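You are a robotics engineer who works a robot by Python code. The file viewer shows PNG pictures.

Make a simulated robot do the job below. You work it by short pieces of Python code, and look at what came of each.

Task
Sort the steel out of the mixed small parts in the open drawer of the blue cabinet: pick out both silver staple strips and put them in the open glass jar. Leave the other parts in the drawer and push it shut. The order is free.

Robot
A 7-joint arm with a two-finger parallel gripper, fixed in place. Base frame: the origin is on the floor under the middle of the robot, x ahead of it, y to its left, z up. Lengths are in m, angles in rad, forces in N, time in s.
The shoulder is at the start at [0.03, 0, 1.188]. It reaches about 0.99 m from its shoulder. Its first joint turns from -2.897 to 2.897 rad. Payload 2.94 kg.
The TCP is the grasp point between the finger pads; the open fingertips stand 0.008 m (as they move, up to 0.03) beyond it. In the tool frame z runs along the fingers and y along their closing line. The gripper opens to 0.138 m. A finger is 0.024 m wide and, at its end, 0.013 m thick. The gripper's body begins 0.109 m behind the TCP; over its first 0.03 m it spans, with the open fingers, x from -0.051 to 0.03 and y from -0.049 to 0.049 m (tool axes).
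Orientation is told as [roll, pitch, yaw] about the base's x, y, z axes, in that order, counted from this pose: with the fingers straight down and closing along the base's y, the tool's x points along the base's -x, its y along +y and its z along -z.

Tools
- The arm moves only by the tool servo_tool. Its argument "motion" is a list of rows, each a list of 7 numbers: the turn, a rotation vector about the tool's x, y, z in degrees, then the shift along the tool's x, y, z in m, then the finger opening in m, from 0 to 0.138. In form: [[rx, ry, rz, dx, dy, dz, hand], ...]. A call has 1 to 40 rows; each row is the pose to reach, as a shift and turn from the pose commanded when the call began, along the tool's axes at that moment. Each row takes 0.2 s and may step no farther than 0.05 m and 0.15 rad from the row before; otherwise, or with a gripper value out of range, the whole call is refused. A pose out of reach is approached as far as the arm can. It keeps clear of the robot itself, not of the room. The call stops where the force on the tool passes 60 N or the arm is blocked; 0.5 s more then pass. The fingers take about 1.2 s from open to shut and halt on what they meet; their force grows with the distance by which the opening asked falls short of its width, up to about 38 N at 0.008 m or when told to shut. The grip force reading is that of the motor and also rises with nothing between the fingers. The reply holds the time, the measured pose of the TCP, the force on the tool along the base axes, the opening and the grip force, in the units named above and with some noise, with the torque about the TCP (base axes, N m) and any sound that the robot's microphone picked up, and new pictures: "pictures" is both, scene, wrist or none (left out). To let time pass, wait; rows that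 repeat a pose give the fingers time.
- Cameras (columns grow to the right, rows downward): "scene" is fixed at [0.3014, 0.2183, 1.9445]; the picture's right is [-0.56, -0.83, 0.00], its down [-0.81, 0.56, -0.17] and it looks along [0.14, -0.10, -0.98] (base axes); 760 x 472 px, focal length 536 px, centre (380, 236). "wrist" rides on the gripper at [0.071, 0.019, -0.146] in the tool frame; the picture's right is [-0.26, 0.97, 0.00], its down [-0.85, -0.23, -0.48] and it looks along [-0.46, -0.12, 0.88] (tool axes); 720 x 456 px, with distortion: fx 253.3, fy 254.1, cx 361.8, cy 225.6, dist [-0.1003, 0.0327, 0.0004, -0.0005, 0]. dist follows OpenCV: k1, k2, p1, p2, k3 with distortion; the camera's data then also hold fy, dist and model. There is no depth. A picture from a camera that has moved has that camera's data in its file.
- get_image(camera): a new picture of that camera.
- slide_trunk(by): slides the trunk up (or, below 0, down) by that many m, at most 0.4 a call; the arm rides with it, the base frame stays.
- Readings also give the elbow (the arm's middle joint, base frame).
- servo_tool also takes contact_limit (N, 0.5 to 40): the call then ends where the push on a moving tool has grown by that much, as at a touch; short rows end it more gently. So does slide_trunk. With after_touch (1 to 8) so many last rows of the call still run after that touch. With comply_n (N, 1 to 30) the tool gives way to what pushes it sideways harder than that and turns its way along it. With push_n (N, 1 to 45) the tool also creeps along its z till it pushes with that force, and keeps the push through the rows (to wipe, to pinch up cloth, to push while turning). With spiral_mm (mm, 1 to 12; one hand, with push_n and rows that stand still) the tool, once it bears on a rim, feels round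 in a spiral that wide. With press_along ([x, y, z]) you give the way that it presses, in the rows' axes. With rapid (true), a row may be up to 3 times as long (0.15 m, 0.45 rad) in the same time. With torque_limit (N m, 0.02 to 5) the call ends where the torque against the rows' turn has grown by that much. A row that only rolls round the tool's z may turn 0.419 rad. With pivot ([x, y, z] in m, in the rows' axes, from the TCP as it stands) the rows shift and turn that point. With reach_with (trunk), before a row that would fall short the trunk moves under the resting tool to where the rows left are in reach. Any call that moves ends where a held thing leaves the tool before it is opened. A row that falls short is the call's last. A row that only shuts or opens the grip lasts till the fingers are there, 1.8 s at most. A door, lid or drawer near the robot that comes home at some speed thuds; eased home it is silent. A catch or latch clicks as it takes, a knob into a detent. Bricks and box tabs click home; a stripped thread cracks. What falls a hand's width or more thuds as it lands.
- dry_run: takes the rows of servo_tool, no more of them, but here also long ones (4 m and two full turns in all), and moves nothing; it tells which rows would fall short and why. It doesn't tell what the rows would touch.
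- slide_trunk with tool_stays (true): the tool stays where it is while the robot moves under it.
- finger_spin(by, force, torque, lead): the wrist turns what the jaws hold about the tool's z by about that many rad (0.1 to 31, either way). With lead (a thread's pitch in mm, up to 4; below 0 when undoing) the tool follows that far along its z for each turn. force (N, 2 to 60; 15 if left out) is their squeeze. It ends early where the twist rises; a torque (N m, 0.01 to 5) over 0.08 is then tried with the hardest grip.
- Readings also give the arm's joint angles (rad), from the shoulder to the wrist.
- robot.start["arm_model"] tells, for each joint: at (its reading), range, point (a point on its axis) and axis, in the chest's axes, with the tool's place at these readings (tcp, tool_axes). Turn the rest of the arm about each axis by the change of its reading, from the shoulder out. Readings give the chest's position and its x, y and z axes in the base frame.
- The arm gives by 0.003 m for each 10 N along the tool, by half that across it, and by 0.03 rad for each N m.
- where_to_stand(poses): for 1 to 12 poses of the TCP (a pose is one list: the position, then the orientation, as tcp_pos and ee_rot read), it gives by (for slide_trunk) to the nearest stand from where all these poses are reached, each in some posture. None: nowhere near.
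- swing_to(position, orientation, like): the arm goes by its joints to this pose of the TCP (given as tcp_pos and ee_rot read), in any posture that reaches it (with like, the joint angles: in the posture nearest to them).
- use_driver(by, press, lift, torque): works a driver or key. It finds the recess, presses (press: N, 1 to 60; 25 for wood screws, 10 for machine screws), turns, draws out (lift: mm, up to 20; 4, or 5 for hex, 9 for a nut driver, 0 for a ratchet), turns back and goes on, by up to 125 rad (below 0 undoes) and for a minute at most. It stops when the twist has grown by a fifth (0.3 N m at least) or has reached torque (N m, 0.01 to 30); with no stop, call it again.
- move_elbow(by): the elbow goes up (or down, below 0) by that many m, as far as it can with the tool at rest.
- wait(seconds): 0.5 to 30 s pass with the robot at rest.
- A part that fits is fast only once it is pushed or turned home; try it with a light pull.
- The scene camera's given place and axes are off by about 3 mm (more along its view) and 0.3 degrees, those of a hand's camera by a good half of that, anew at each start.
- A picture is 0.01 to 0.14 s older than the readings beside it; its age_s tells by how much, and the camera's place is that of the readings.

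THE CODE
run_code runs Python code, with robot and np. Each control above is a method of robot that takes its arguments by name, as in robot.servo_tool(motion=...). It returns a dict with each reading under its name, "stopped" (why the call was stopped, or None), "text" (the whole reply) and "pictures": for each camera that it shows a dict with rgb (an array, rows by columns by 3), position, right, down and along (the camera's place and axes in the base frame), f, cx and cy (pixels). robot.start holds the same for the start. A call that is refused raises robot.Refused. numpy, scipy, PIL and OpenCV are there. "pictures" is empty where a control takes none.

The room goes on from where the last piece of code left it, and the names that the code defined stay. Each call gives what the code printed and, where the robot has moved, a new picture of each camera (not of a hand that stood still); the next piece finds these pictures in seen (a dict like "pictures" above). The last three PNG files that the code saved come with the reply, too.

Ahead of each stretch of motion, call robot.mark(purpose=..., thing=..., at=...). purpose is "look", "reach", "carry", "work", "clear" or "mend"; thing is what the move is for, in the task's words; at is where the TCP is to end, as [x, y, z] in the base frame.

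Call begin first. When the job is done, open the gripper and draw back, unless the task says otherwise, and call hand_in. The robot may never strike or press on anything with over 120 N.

Request:
begin()

```text
The code runs in /workdir/runs/start0.
time: 0.0
tcp_pos: [0.2479, 0.3538, 1.2559]
ee_rot: [0.0, 0.0, -0.001]
force: [0.0, -0.3, -0.1]
wrist_torque: [-0.01, 0.02, -0.06]
finger_gap: 0.1381
gripper_force: 0.0
joint angles: [-1.059, 0.086, -0.045, 1.63, 0.003, 1.428, 1.014]
elbow: [0.0631, 0.0574, 1.5447]
trunk travel left (down, up): [-0.408, 0.046]
chest position: [0.0001, 0.0004, 1.1868]
chest axes: [[1.0, -0.0002, 0.0], [0.0002, 1.0, 0.0], [0.0, 0.0, 1.0]]
at 0 s; pictures: scene, wrist
```

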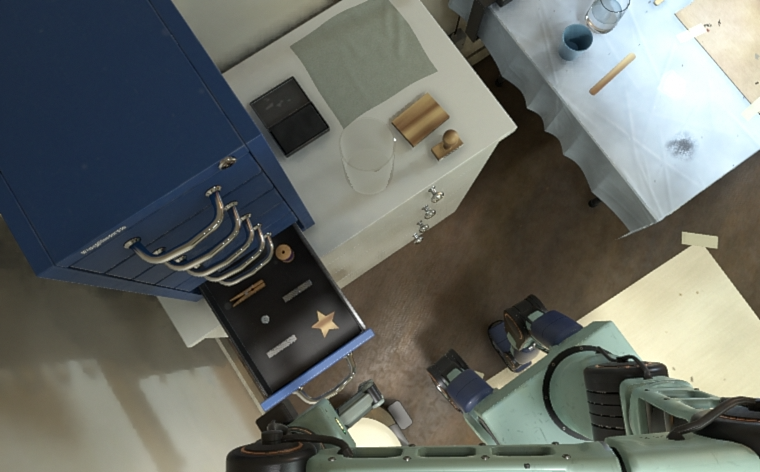

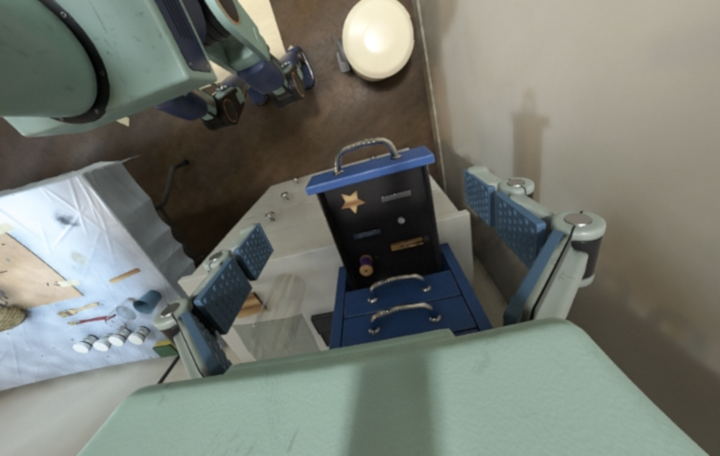

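```python
import numpy as np, cv2
from PIL import Image
s=robot.start
print(s.keys())
for k,v in s.items():
    if k not in('pictures','text'): print(k,v)
for c,p in s['pictures'].items():
    print(c,{k:v for k,v in p.items() if k!='rgb'})
def crop(p,box,sc,name):
    im=Image.fromarray(p['rgb']).crop(box); im=im.resize((im.width*sc,im.height*sc),Image.LANCZOS); im.save(name)
S0=s['pictures']['scene'];W0=s['pictures']['wrist']
crop(S0,(180,200,400,430),5,'a.png')
crop(W0,(280,120,500,350),5,'b.png')
crop(S0,(240,50,480,260),5,'c.png')
```

```text
dict_keys(['stopped', 'text', 'time', 'tcp_pos', 'ee_rot', 'force', 'wrist_torque', 'finger_gap', 'gripper_force', 'joint angles', 'elbow', 'trunk travel left (down, up)', 'chest position', 'chest axes', 'pictures', 'arm_model'])
stopped None
time 0.0
tcp_pos [0.2479, 0.3538, 1.2559]
ee_rot [0.0, 0.0, -0.001]
force [0.0, -0.3, -0.1]
wrist_torque [-0.01, 0.02, -0.06]
finger_gap 0.1381
gripper_force 0.0
joint angles [-1.059, 0.086, -0.045, 1.63, 0.003, 1.428, 1.014]
elbow [0.0631, 0.0574, 1.5447]
trunk travel left (down, up) [-0.408, 0.046]
chest position [0.0001, 0.0004, 1.1868]
chest axes [[1.0, -0.0002, 0.0], [0.0002, 1.0, 0.0], [0.0, 0.0, 1.0]]
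arm_model {'at': [-1.05994, 0.08482, -0.04503, 1.62996, 0.00367, 1.42716, 1.01421], 'range': [[-2.86234, 2.86234], [-1.46608, 2.05949], [-2.56563, 2.56563], [0.03491, 2.56563], [-2.86234, 2.86234], [-2.00713, 2.00713], [-3.00197, 3.00197]], 'point': [[0.03, 0.0, -0.14], [0.03, 0.0, 0.0], [0.0345, 0.008, 0.1076], [0.0629, 0.0556, 0.3558], [0.1239, 0.154, 0.3736], [0.2483, 0.354, 0.3394], [0.2483, 0.3539, 0.2694]], 'axis': [[0.0, 0.0, -1.0], [-0.8723, 0.489, 0.0], [0.0415, 0.074, 0.9964], [-0.8495, 0.5276, -0.0038], [0.5226, 0.8404, -0.1435], [-0.8492, 0.5281, -0.0001], [-0.0001, -0.0004, -1.0]], 'slides': [False, False, False, False, False, False, False], 'tcp': [0.2483, 0.3539, 0.0674], 'tool_axes': [[-1.0, -0.0003, 0.0001], [-0.0003, 1.0, -0.0004], [-0.0001, -0.0004, -1.0]]}
scene {'position': array([0.3014, 0.2183, 1.9445]), 'right': array([-0.5639, -0.8258,  0.    ]), 'down': array([-0.8133,  0.5554, -0.1733]), 'along': array([ 0.1431, -0.0977, -0.9849]), 'f': 536.4, 'cx': 380.0, 'cy': 236.0, 'age_s': 0.051}
wrist {'position': array([0.1767, 0.3698, 1.4   ]), 'right': array([2.623e-01, 9.650e-01, 7.000e-04]), 'down': array([ 0.8494, -0.2311,  0.4745]), 'along': array([ 0.4581, -0.1238, -0.8803]), 'f': 253.3, 'cx': 361.8, 'cy': 225.6, 'fy': 254.1, 'dist': array([-0.1003,  0.0327,  0.0004, -0.0005,  0.    ]), 'model': 'radial', 'age_s': 0.038}
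at 0 s; pictures: a.png, b.png, c.png
```

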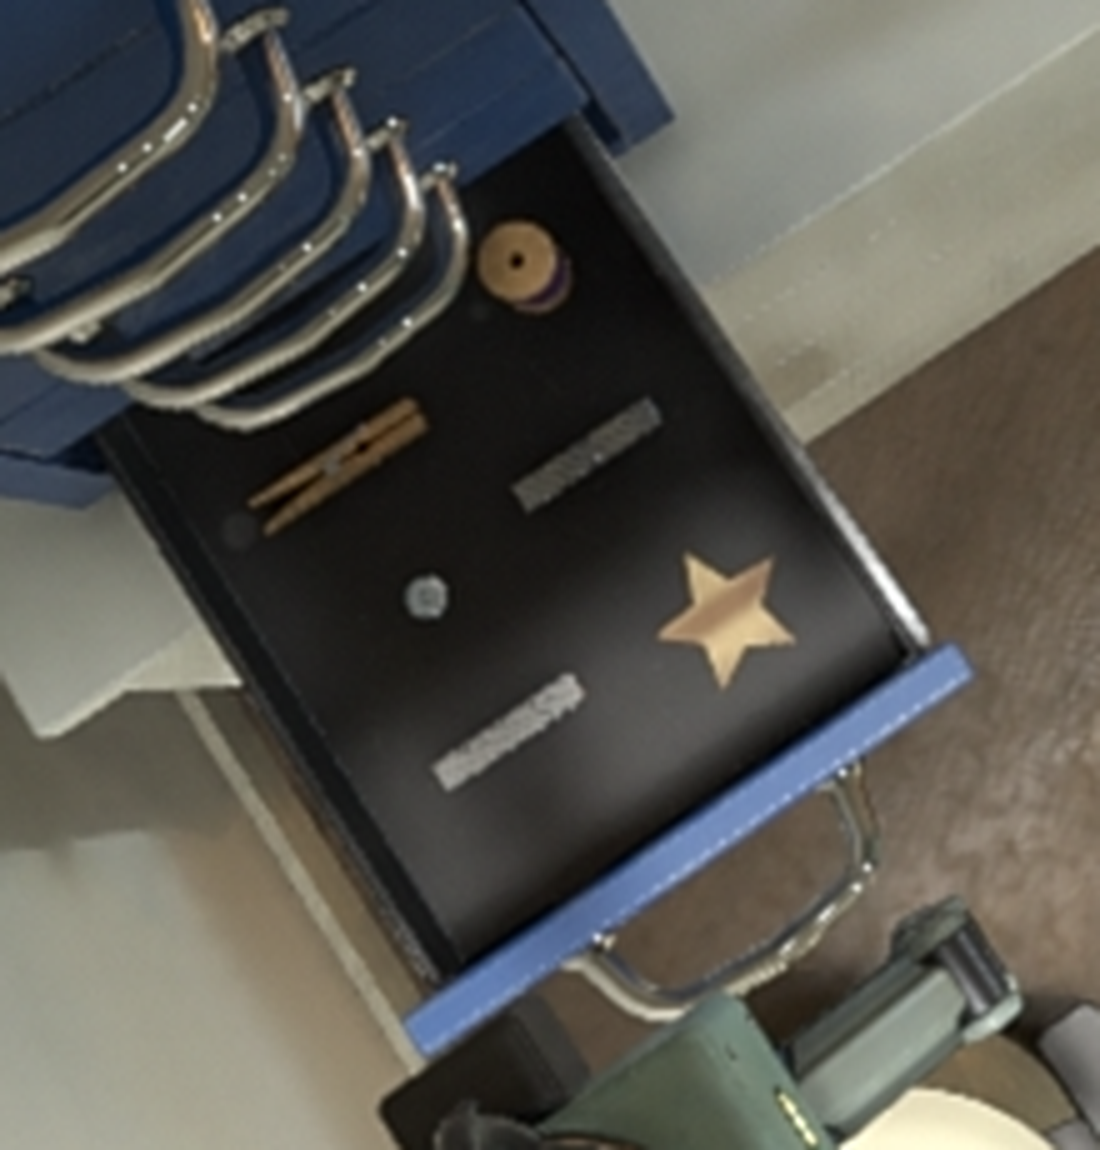

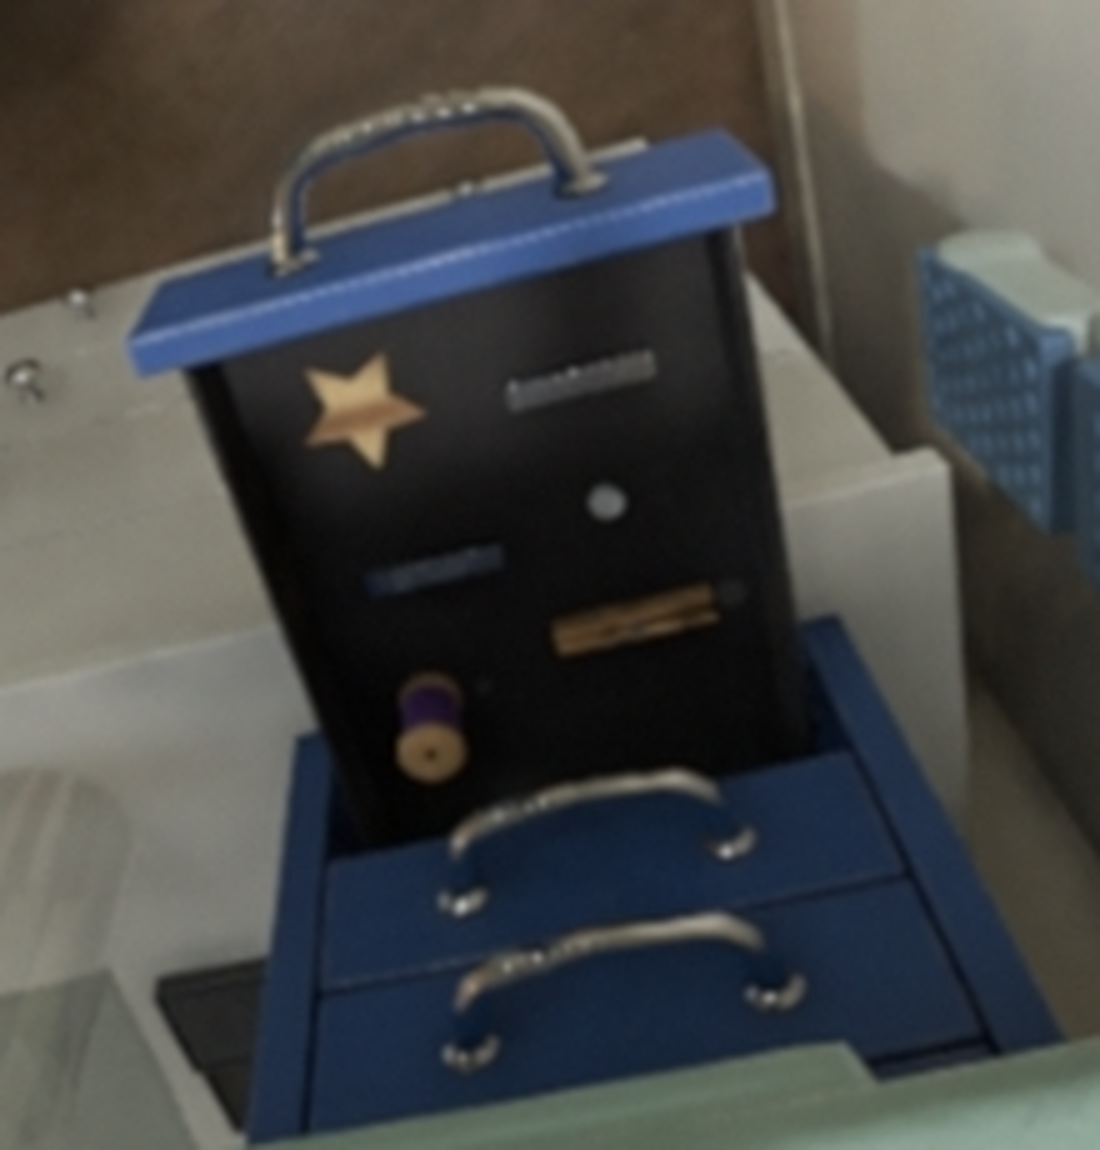

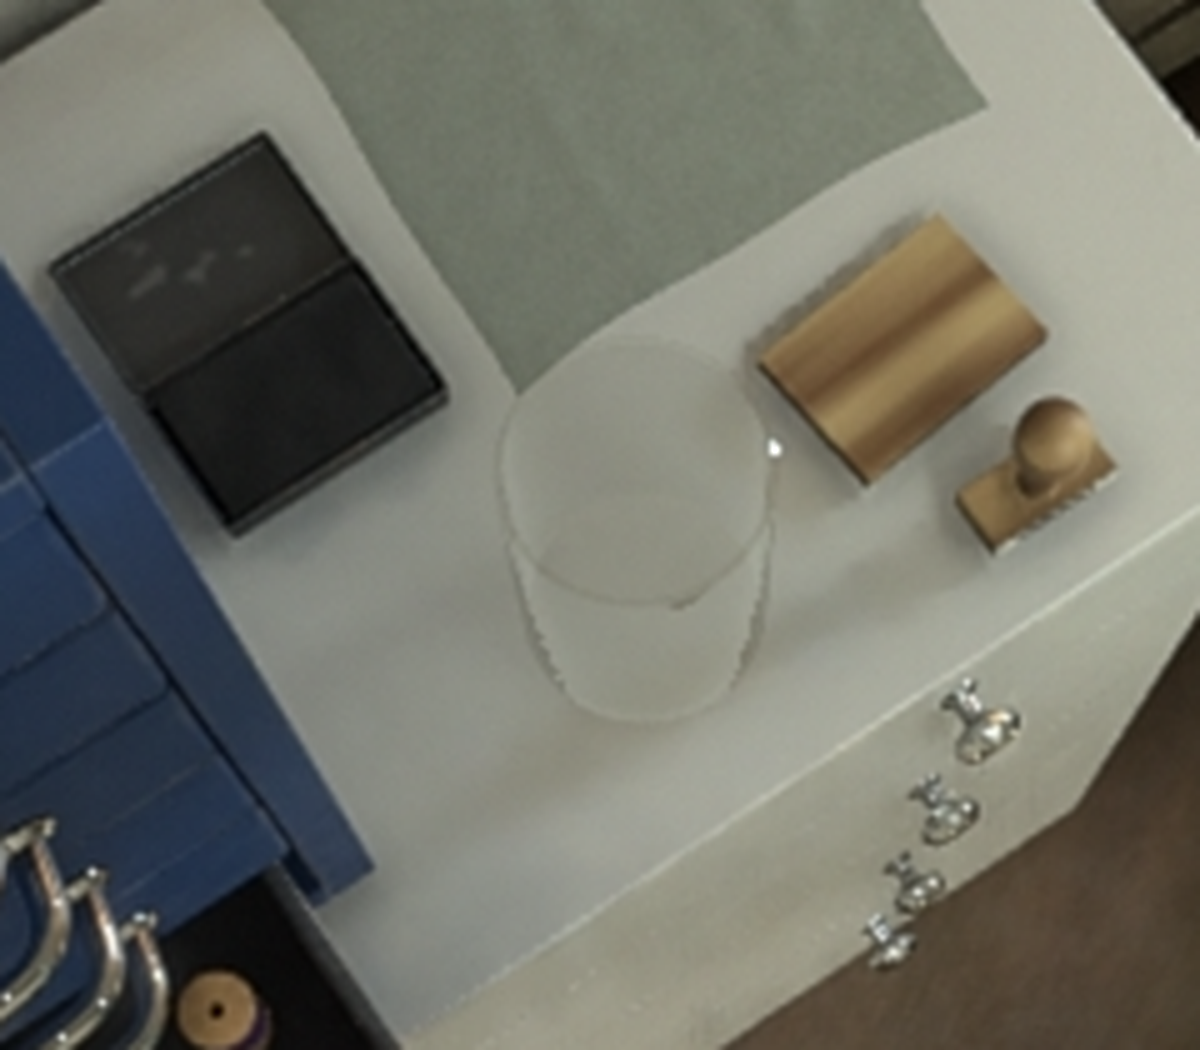

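```python
def ray(p,uv):
    u,v=uv
    if 'dist' in p:
        K=np.array([[p['f'],0,p['cx']],[0,p['fy'],p['cy']],[0,0,1]])
        x,y=cv2.undistortPointsIter(np.array([[[u,v]]],float),K,np.array(p['dist'],float),None,None,(3,100,1e-9))[0,0]
    else:
        x,y=(u-p['cx'])/p['f'],(v-p['cy'])/p['f']
    d=np.array(p['right'])*x+np.array(p['down'])*y+np.array(p['along'])
    return np.array(p['position']),d/np.linalg.norm(d)
def proj(p,X):
    d=np.array(X)-p['position'];x=d@p['right']/(d@p['along']);y=d@p['down']/(d@p['along'])
    if 'dist' in p:
        k1,k2,p1,p2,k3=p['dist'];r=x*x+y*y;q=1+k1*r+k2*r*r+k3*r**3
        x,y=x*q+2*p1*x*y+p2*(r+2*x*x),y*q+p1*(r+2*y*y)+2*p2*x*y
        return np.array([x*p['f']+p['cx'],y*p['fy']+p['cy']])
    return np.array([x*p['f']+p['cx'],y*p['f']+p['cy']])
def tri(*obs):
    A=np.zeros((3,3));b=np.zeros(3)
    for p,uv in obs:
        o,d=ray(p,uv);M=np.eye(3)-np.outer(d,d);A+=M;b+=M@o
    X=np.linalg.solve(A,b)
    e=[np.linalg.norm(np.cross(X-ray(p,uv)[0],ray(p,uv)[1])) for p,uv in obs]
    return X.round(4),np.round(e,4)
def onz(p,uv,z):
    o,d=ray(p,uv);return (o+d*(z-o[2])/d[2]).round(4)
A=lambda x,y:(180+x/5-.5,200+y/5-.5)
B=lambda x,y:(280+x/5-.5,120+y/5-.5)
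C=lambda x,y:(240+x/5-.5,50+y/5-.5)
pairs={'star':((727,617),(362,410)),'button':((427,597),(606,501)),'strip1':((510,731),(581,381)),'strip2':((587,455),(434,570)),
's1a':((441,775),(653,364)),'s1b':((578,687),(508,397)),'s2a':((520,498),(502,556)),'s2b':((656,410),(367,585)),
'spooltop':((517,261),(431,754)),'frontTL':((425,1054),(770,172)),'frontTR':((973,677),(131,338)),'frontTLin':((404,1020),(774,210)),'frontTRin':((952,645),(138,375)),
'cab_botR':((675,118),(298,738)),'tablecorner':((40,737),(945,460)),'pegend':((418,412),(556,638)),'hnd2R':((440,180),(463,900)),'hnd3R':((385,135),(470,1050))}
for k,(a,b) in pairs.items(): print(k,*tri((S0,A(*a)),(W0,B(*b))))
```

```text
star [0.3717 0.2964 0.9097] [0.0008 0.0008]
button [0.4434 0.3874 0.9041] [0.0009 0.0009]
strip1 [0.3826 0.3876 0.91  ] [0.0006 0.0006]
strip2 [0.4531 0.3066 0.912 ] [0.0011 0.0011]
s1a [0.3838 0.4182 0.908 ] [0.0006 0.0006]
s1b [0.3816 0.3571 0.9108] [0.001 0.001]
s2a [0.4541 0.3371 0.9116] [0.0007 0.0007]
s2b [0.4527 0.2754 0.9119] [0.0009 0.0009]
spooltop [0.5236 0.2859 0.9492] [0.0009 0.0009]
frontTL [0.3017 0.4645 0.9618] [0.0003 0.0003]
frontTR [0.3004 0.2313 0.9645] [0.0005 0.0005]
frontTLin [0.3156 0.4644 0.9609] [0. 0.]
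frontTRin [0.3135 0.2307 0.9694] [0.0011 0.0011]
cab_botR [0.5543 0.2068 0.8721] [0.0004 0.0004]
tablecorner [0.4906 0.5524 0.8553] [0.0004 0.0004]
pegend [0.5043 0.3516 0.9095] [0.0012 0.0012]
hnd2R [0.5493 0.29   1.0149] [0.001 0.001]
hnd3R [0.5518 0.2903 1.0888] [0. 0.]
at 0 s; pictures: none, as the robot has not moved
```

```python
crop(S0,(210,340,450,472),5,'a.png')
crop(S0,(60,130,320,320),5,'b.png')
crop(W0,(140,140,620,390),3,'c.png')
for X in [(0.2479,0.3538,1.2559),(0.2479,0.3538,1.365),(0.2479,0.3538,1.456),(0.2479,0.3538,1.526),(0.2479,0.3538-.069,1.2559)]: print(X,proj(S0,X))
# drawer handle
for z in (0.92,0.93,0.94): print(z,onz(S0,A(775,975),z),onz(W0,B(420,98),z))
print('hnd2 front',onz(S0,A(372,362),1.012),onz(W0,B(580,778),1.012))
print('hnd3 front',onz(S0,A(310,340),1.088),onz(W0,B(600,925),1.088))
for z in (0.855,0.87): print('jar base',onz(S0,C(645,608),z),onz(S0,C(645,722),z))
for z in (0.98,1.0,1.02,1.04,1.06): print('jar top',onz(S0,C(637,470),z),np.linalg.norm(onz(S0,C(497,470),z)-onz(S0,C(777,470),z)))
```

```text
(0.2479, 0.3538, 1.2559) [313.30599825 430.30504785]
(0.2479, 0.3538, 1.365) [300.27267371 449.83172836]
(0.2479, 0.3538, 1.456) [284.74643268 473.09332577]
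(0.2479, 0.3538, 1.526) [267.96316126 498.23822092]
(0.2479, 0.2848, 1.2559) [360.01004019 397.37659926]
0.92 [0.2526 0.3532 0.92  ] [0.2536 0.3525 0.92  ]
0.93 [0.253  0.3519 0.93  ] [0.252  0.3529 0.93  ]
0.94 [0.2535 0.3506 0.94  ] [0.2504 0.3532 0.94  ]
hnd2 front [0.5084 0.3433 1.012 ] [0.5018 0.3501 1.012 ]
hnd3 front [0.5088 0.3458 1.088 ] [0.5029 0.348  1.088 ]
jar base [0.588  0.0519 0.855 ] [0.5471 0.0797 0.855 ]
jar base [0.5841 0.0542 0.87  ] [0.5437 0.0816 0.87  ]
jar top [0.6015 0.0433 0.98  ] 0.10548298440980895
jar top [0.5953 0.0469 1.    ] 0.10323725102888003
jar top [0.589  0.0505 1.02  ] 0.10110019782374317
jar top [0.5828 0.0542 1.04  ] 0.09893700015666539
jar top [0.5766 0.0578 1.06  ] 0.09663482809008354
at 0 s; pictures: a.png, b.png, c.png
```

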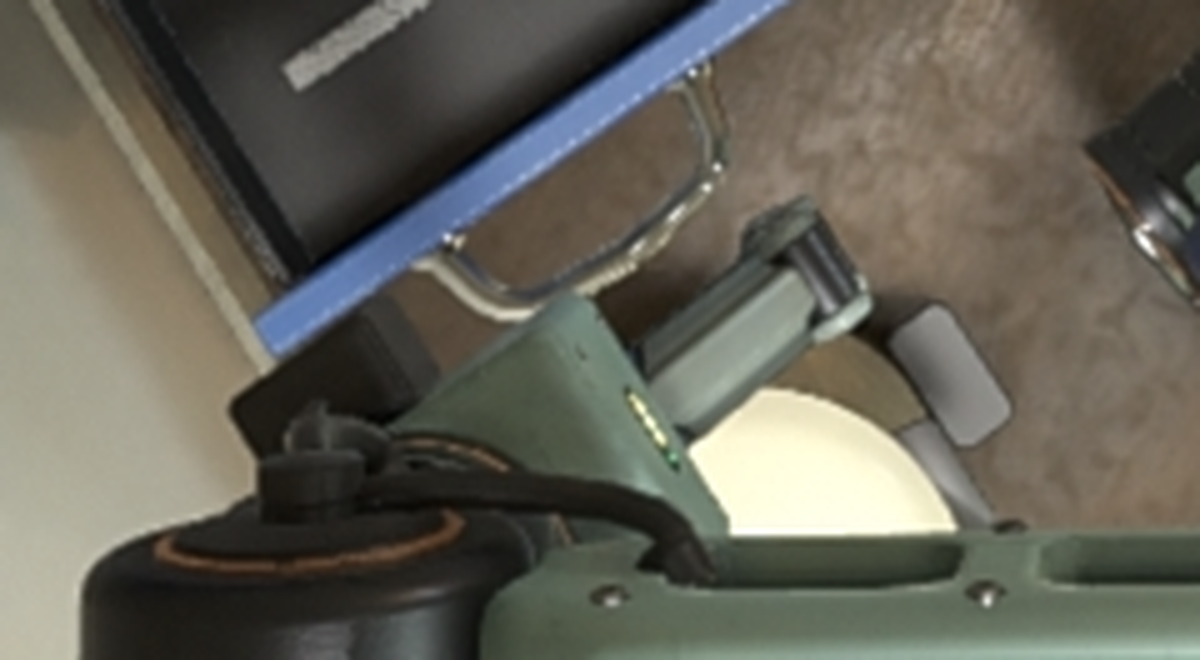

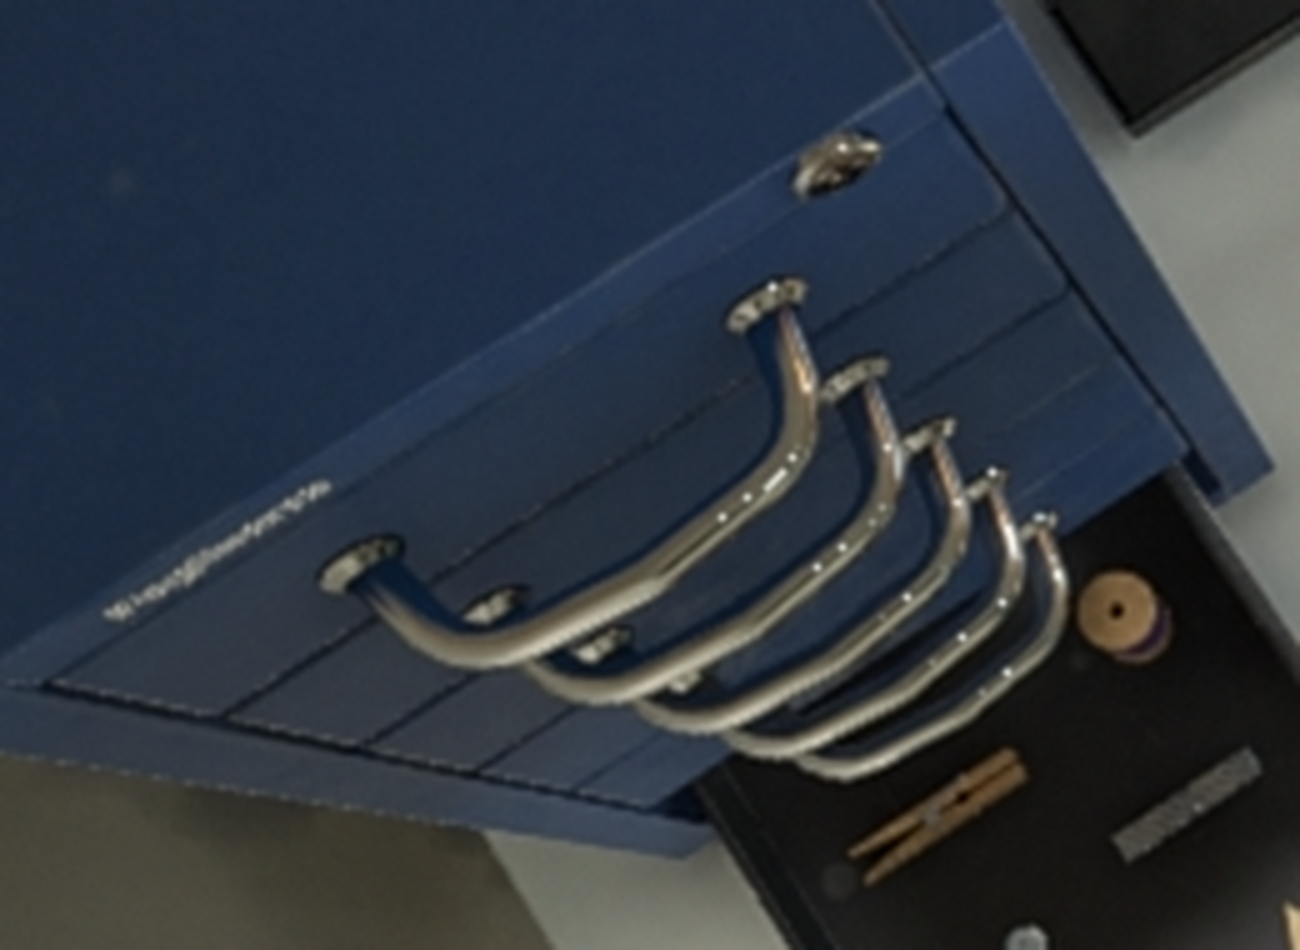

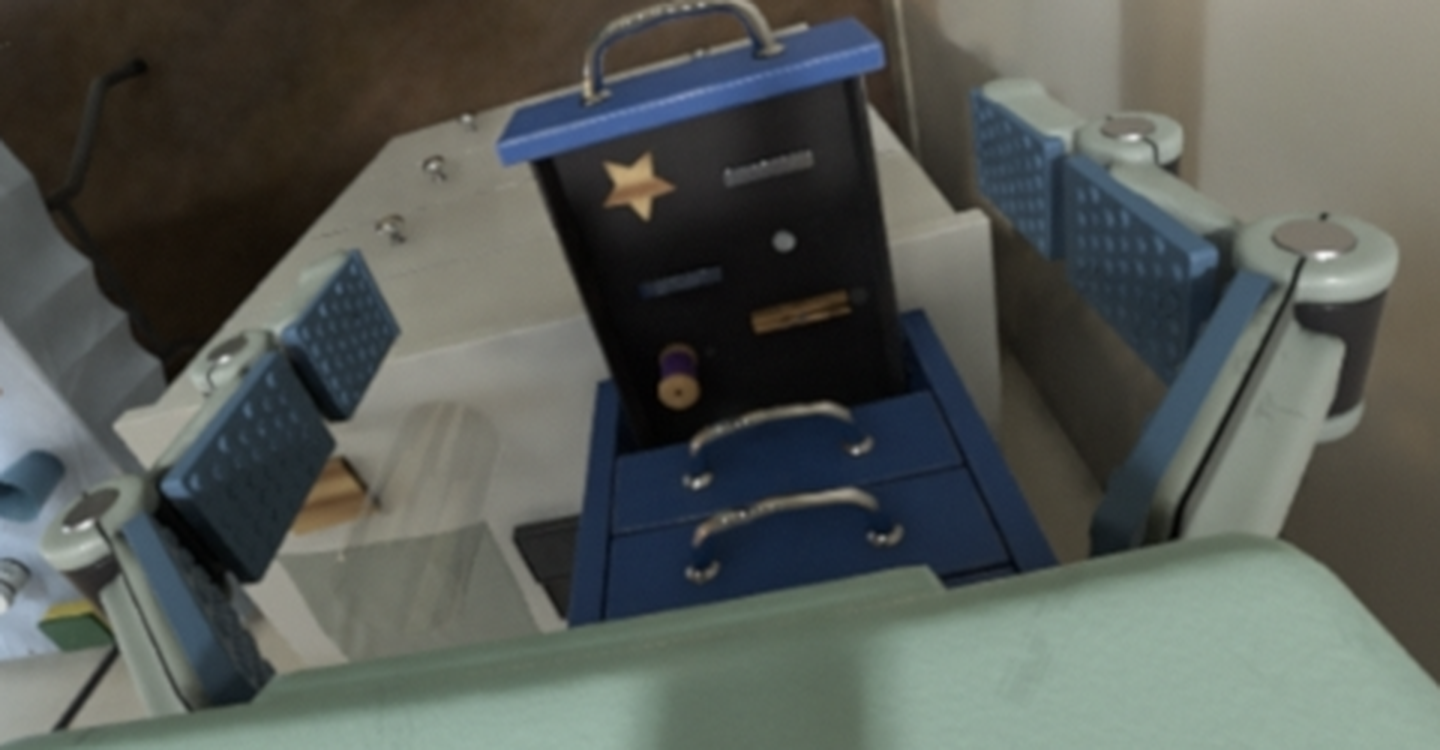

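```python
from scipy.spatial.transform import Rotation as Rot, Slerp
from scipy.interpolate import CubicSpline, PchipInterpolator
R0=np.diag([-1.,1,-1])
def Rm(rpy): return Rot.from_euler('xyz',rpy).as_matrix()@R0
def rpy(R): return Rot.from_matrix(R@R0.T).as_euler('xyz')
def ori(yaw,lean=0):  # lean: wrist toward -x
    return Rot.from_euler('y',-lean,degrees=True).as_matrix()@Rot.from_euler('z',yaw,degrees=True).as_matrix()@R0
cmd={'p':np.array(s['tcp_pos']),'R':Rm(s['ee_rot']),'g':0.138}
def rows_of(poses):
    return [[*np.degrees(Rot.from_matrix(cmd['R'].T@R).as_rotvec()).tolist(),*(cmd['R'].T@(np.array(p)-cmd['p'])).tolist(),float(g)] for p,R,g in poses]
def ease(n):
    t=np.arange(1,n+1)/n; return 0.35*t+0.65*(3*t**2-2*t**3)
def bez(P,t):
    P=[np.array(p,float) for p in P]
    while len(P)>1: P=[a*(1-t)+b*t for a,b in zip(P[:-1],P[1:])]
    return P[0]
def curve(ctrl,R1,g1,n,rs=(0,1),gs=(0,1),start=None):
    p0,Ra,g0=start or (cmd['p'],cmd['R'],cmd['g'])
    sl=Slerp([0,1],Rot.from_matrix([Ra,R1]));out=[]
    for t in ease(n):
        a=np.clip((t-rs[0])/(rs[1]-rs[0]),0,1);b=np.clip((t-gs[0])/(gs[1]-gs[0]),0,1)
        out.append((bez([p0]+list(ctrl),t),sl(a).as_matrix(),g0+(g1-g0)*b))
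    return out
def go(poses,**kw):
    r=robot.servo_tool(motion=rows_of(poses),**kw)
    if r['stopped']: cmd.update(p=np.array(r['tcp_pos']),R=Rm(r['ee_rot']),g=poses[-1][2])
    else: cmd.update(p=np.array(poses[-1][0]),R=poses[-1][1],g=poses[-1][2])
    print(r['text']);return r
def onx(p,uv,x):
    o,d=ray(p,uv);return (o+d*(x-o[0])/d[0]).round(4)
print('cab top',onx(S0,(260,135),0.553))
for z in (1.40,1.43,1.46): print('box',onz(S0,(256,421),z),onz(S0,(286,399),z))
P=curve([(0.375,0.388,1.16),(0.383,0.388,1.01)],ori(91),0.032,16)
print(robot.dry_run(motion=rows_of(P+[((0.383,0.388,0.935),ori(91),0.032),((0.45,0.307,0.935),ori(91,6),0.032),((0.584,0.054,1.1),ori(60),0.032),((0.584,0.054,0.95),ori(60),0.032)]))['text'])
```

```text
cab top [0.553  0.2079 1.3773]
box [0.2977 0.3667 1.4   ] [0.2987 0.3315 1.4   ]
box [0.2979 0.3585 1.43  ] [0.2988 0.3253 1.43  ]
box [0.2981 0.3504 1.46  ] [0.299  0.3191 1.46  ]
every row is in reach
at 0 s; pictures: scene, wrist
```

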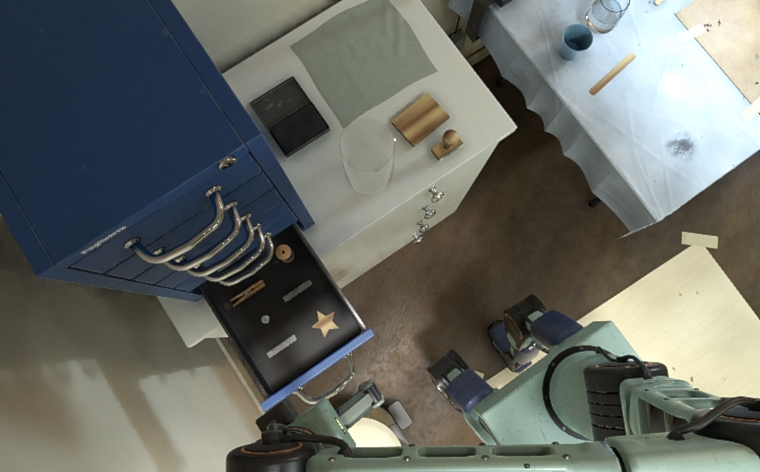

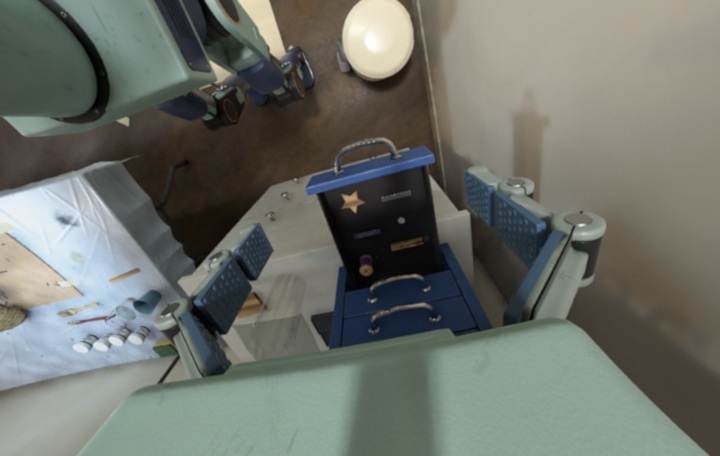

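```python
robot.mark(purpose='reach',thing='silver staple strip (near one)',at=[0.383,0.388,0.935])
P=curve([(0.375,0.388,1.16),(0.383,0.388,0.985)],ori(88),0.032,16,rs=(0,0.95),gs=(0,0.8))
r=go(P,pictures='both')
S1,W1=r['pictures']['scene'],r['pictures']['wrist']
print({k:v for k,v in W1.items() if k!='rgb'})
crop(W1,(200,60,500,340),4,'a.png')
```

```text
time: 3.7
tcp_pos: [0.3827, 0.3891, 0.9837]
ee_rot: [0.003, -0.004, 1.538]
force: [-0.7, 0.6, 0.4]
wrist_torque: [0.03, -0.02, 0.0]
finger_gap: 0.032
gripper_force: 0.1
joint angles: [-0.73, 0.628, 0.138, 1.667, -0.103, 0.853, -0.627]
elbow: [0.206, 0.1631, 1.4568]
joints allow a turn about the tool's z of: [4.363, -2.967]
trunk travel left (down, up): [-0.408, 0.046]
chest position: [0.0001, 0.0004, 1.1868]
chest axes: [[1.0, 0.0, 0.0], [0.0, 1.0, 0.0], [0.0, 0.0, 1.0]]
{'position': array([0.3605, 0.3165, 1.1287]), 'right': array([-0.9562,  0.2925,  0.0014]), 'down': array([0.2574, 0.8393, 0.4788]), 'along': array([ 0.1389,  0.4583, -0.8778]), 'f': 253.3, 'cx': 361.8, 'cy': 225.6, 'fy': 254.1, 'dist': array([-0.1003,  0.0327,  0.0004, -0.0005,  0.    ]), 'model': 'radial', 'age_s': 0.035}
at 4 s; pictures: scene, wrist, a.png
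```

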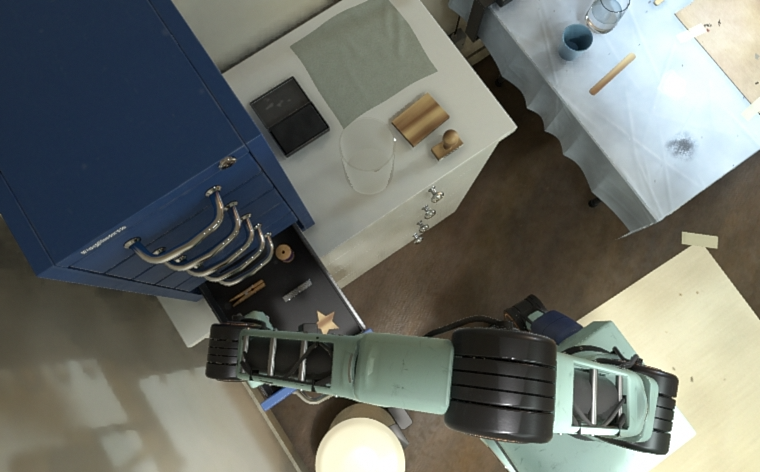

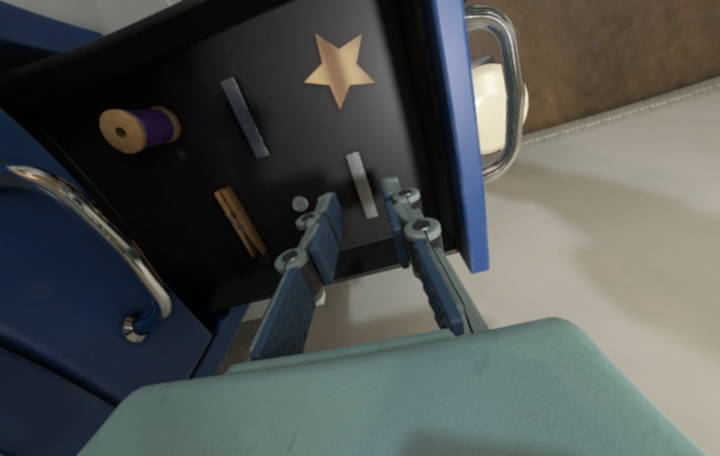

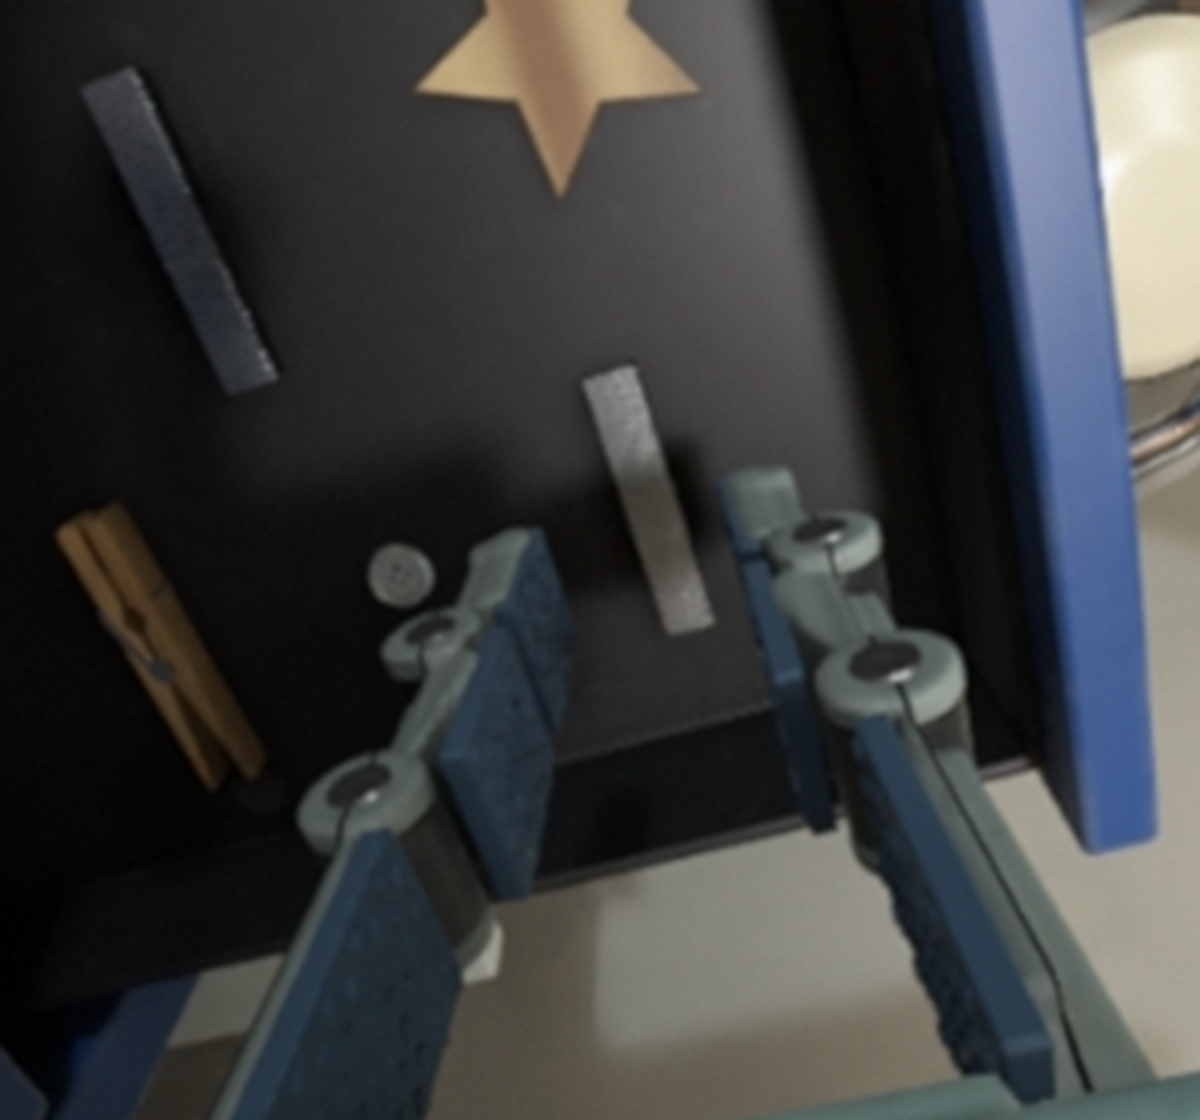

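```python
D=lambda x,y:(200+x/4-.5,60+y/4-.5)
T={'s1a':((441,775),(653,364),(691,629)),'s1b':((578,687),(508,397),(609,373)),'s2a':((520,498),(502,556),(251,386)),'s2b':((656,410),(367,585),(105,81)),'button':((427,597),(606,501),(401,575)),'startip':((657,635),(428,412),(561,200))}
for k,(a,b,d) in T.items(): print(k,*tri((S0,A(*a)),(W0,B(*b)),(W1,D(*d))),'| wrist only',*tri((W0,B(*b)),(W1,D(*d))))
def toolray(r,uv):
    p=r['pictures']['wrist'];o,d=ray(p,uv);R=Rm(r['ee_rot']);return R.T@(o-np.array(r['tcp_pos'])),R.T@d
def ontx(r,uv,x):
    o,d=toolray(r,uv);return (o+d*(x-o[0])/d[0]).round(4)
for n,uv in {'Ltip in':(540,529),'Rtip in':(720,478),'Rtip out':(790,468),'Lk1':(432,630),'Rk1':(820,531),'Lk2':(358,785),'Rk2':(885,660),'Rk2out':(965,665),'Lk2out':(298,815),'Rk1out':(882,530)}.items(): print(n,ontx(r,D(*uv),0.012),ontx(r,D(*uv),0.015))
E=lambda x,y:(140+x/3-.5,140+y/3-.5)
print(ontx(s,E(358,250),.012),ontx(s,E(973,90),.012))
im=W1['rgb'].astype(float);im=(255*(im/255)**0.55).astype(np.uint8)
crop({'rgb':im},(200,60,400,230),6,'a.png')
crop({'rgb':im},(0,0,480,340),3,'b.png')
crop(S1,(190,220,400,420),5,'c.png')
```

```text
s1a [0.3814 0.4176 0.9188] [0.002  0.0023 0.0021] | wrist only [0.3801 0.4177 0.9205] [0.002 0.002]
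s1b [0.3815 0.3579 0.9132] [0.0004 0.002  0.002 ] | wrist only [0.381  0.3579 0.9142] [0.002 0.002]
s2a [0.454  0.3376 0.9145] [0.0002 0.0019 0.0021] | wrist only [0.454  0.3377 0.9147] [0.002 0.002]
s2b [0.4536 0.276  0.9142] [0.0007 0.0026 0.0031] | wrist only [0.48   0.2661 0.8626] [0.001 0.001]
button [0.4419 0.3878 0.9113] [0.001  0.0028 0.0026] | wrist only [0.4395 0.3873 0.9157] [0.0025 0.0025]
startip [0.3814 0.3232 0.9062] [0.0004 0.0014 0.0014] | wrist only [0.3807 0.3233 0.9078] [0.0014 0.0014]
Ltip in [ 0.012  -0.0181  0.035 ] [ 0.015  -0.0162  0.0261]
Rtip in [0.012  0.0171 0.0377] [0.015  0.0173 0.0286]
Rtip out [0.012  0.03   0.0333] [0.015  0.0295 0.0245]
Lk1 [ 0.012  -0.0328  0.    ] [ 0.015  -0.0301 -0.0071]
Rk1 [0.012  0.0307 0.001 ] [ 0.015   0.0302 -0.0062]
Lk2 [ 0.012  -0.034  -0.0424] [ 0.015  -0.0314 -0.0475]
Rk2 [ 0.012   0.0321 -0.0416] [ 0.015   0.0315 -0.0467]
Rk2out [ 0.012   0.0401 -0.0466] [ 0.015   0.0391 -0.0515]
Lk2out [ 0.012  -0.0411 -0.0463] [ 0.015  -0.038  -0.0511]
Rk1out [ 0.012   0.0393 -0.0043] [ 0.015   0.0383 -0.0113]
[ 0.012  -0.0743  0.0098] [0.012  0.0675 0.0121]
at 4 s; pictures: a.png, b.png, c.png
```

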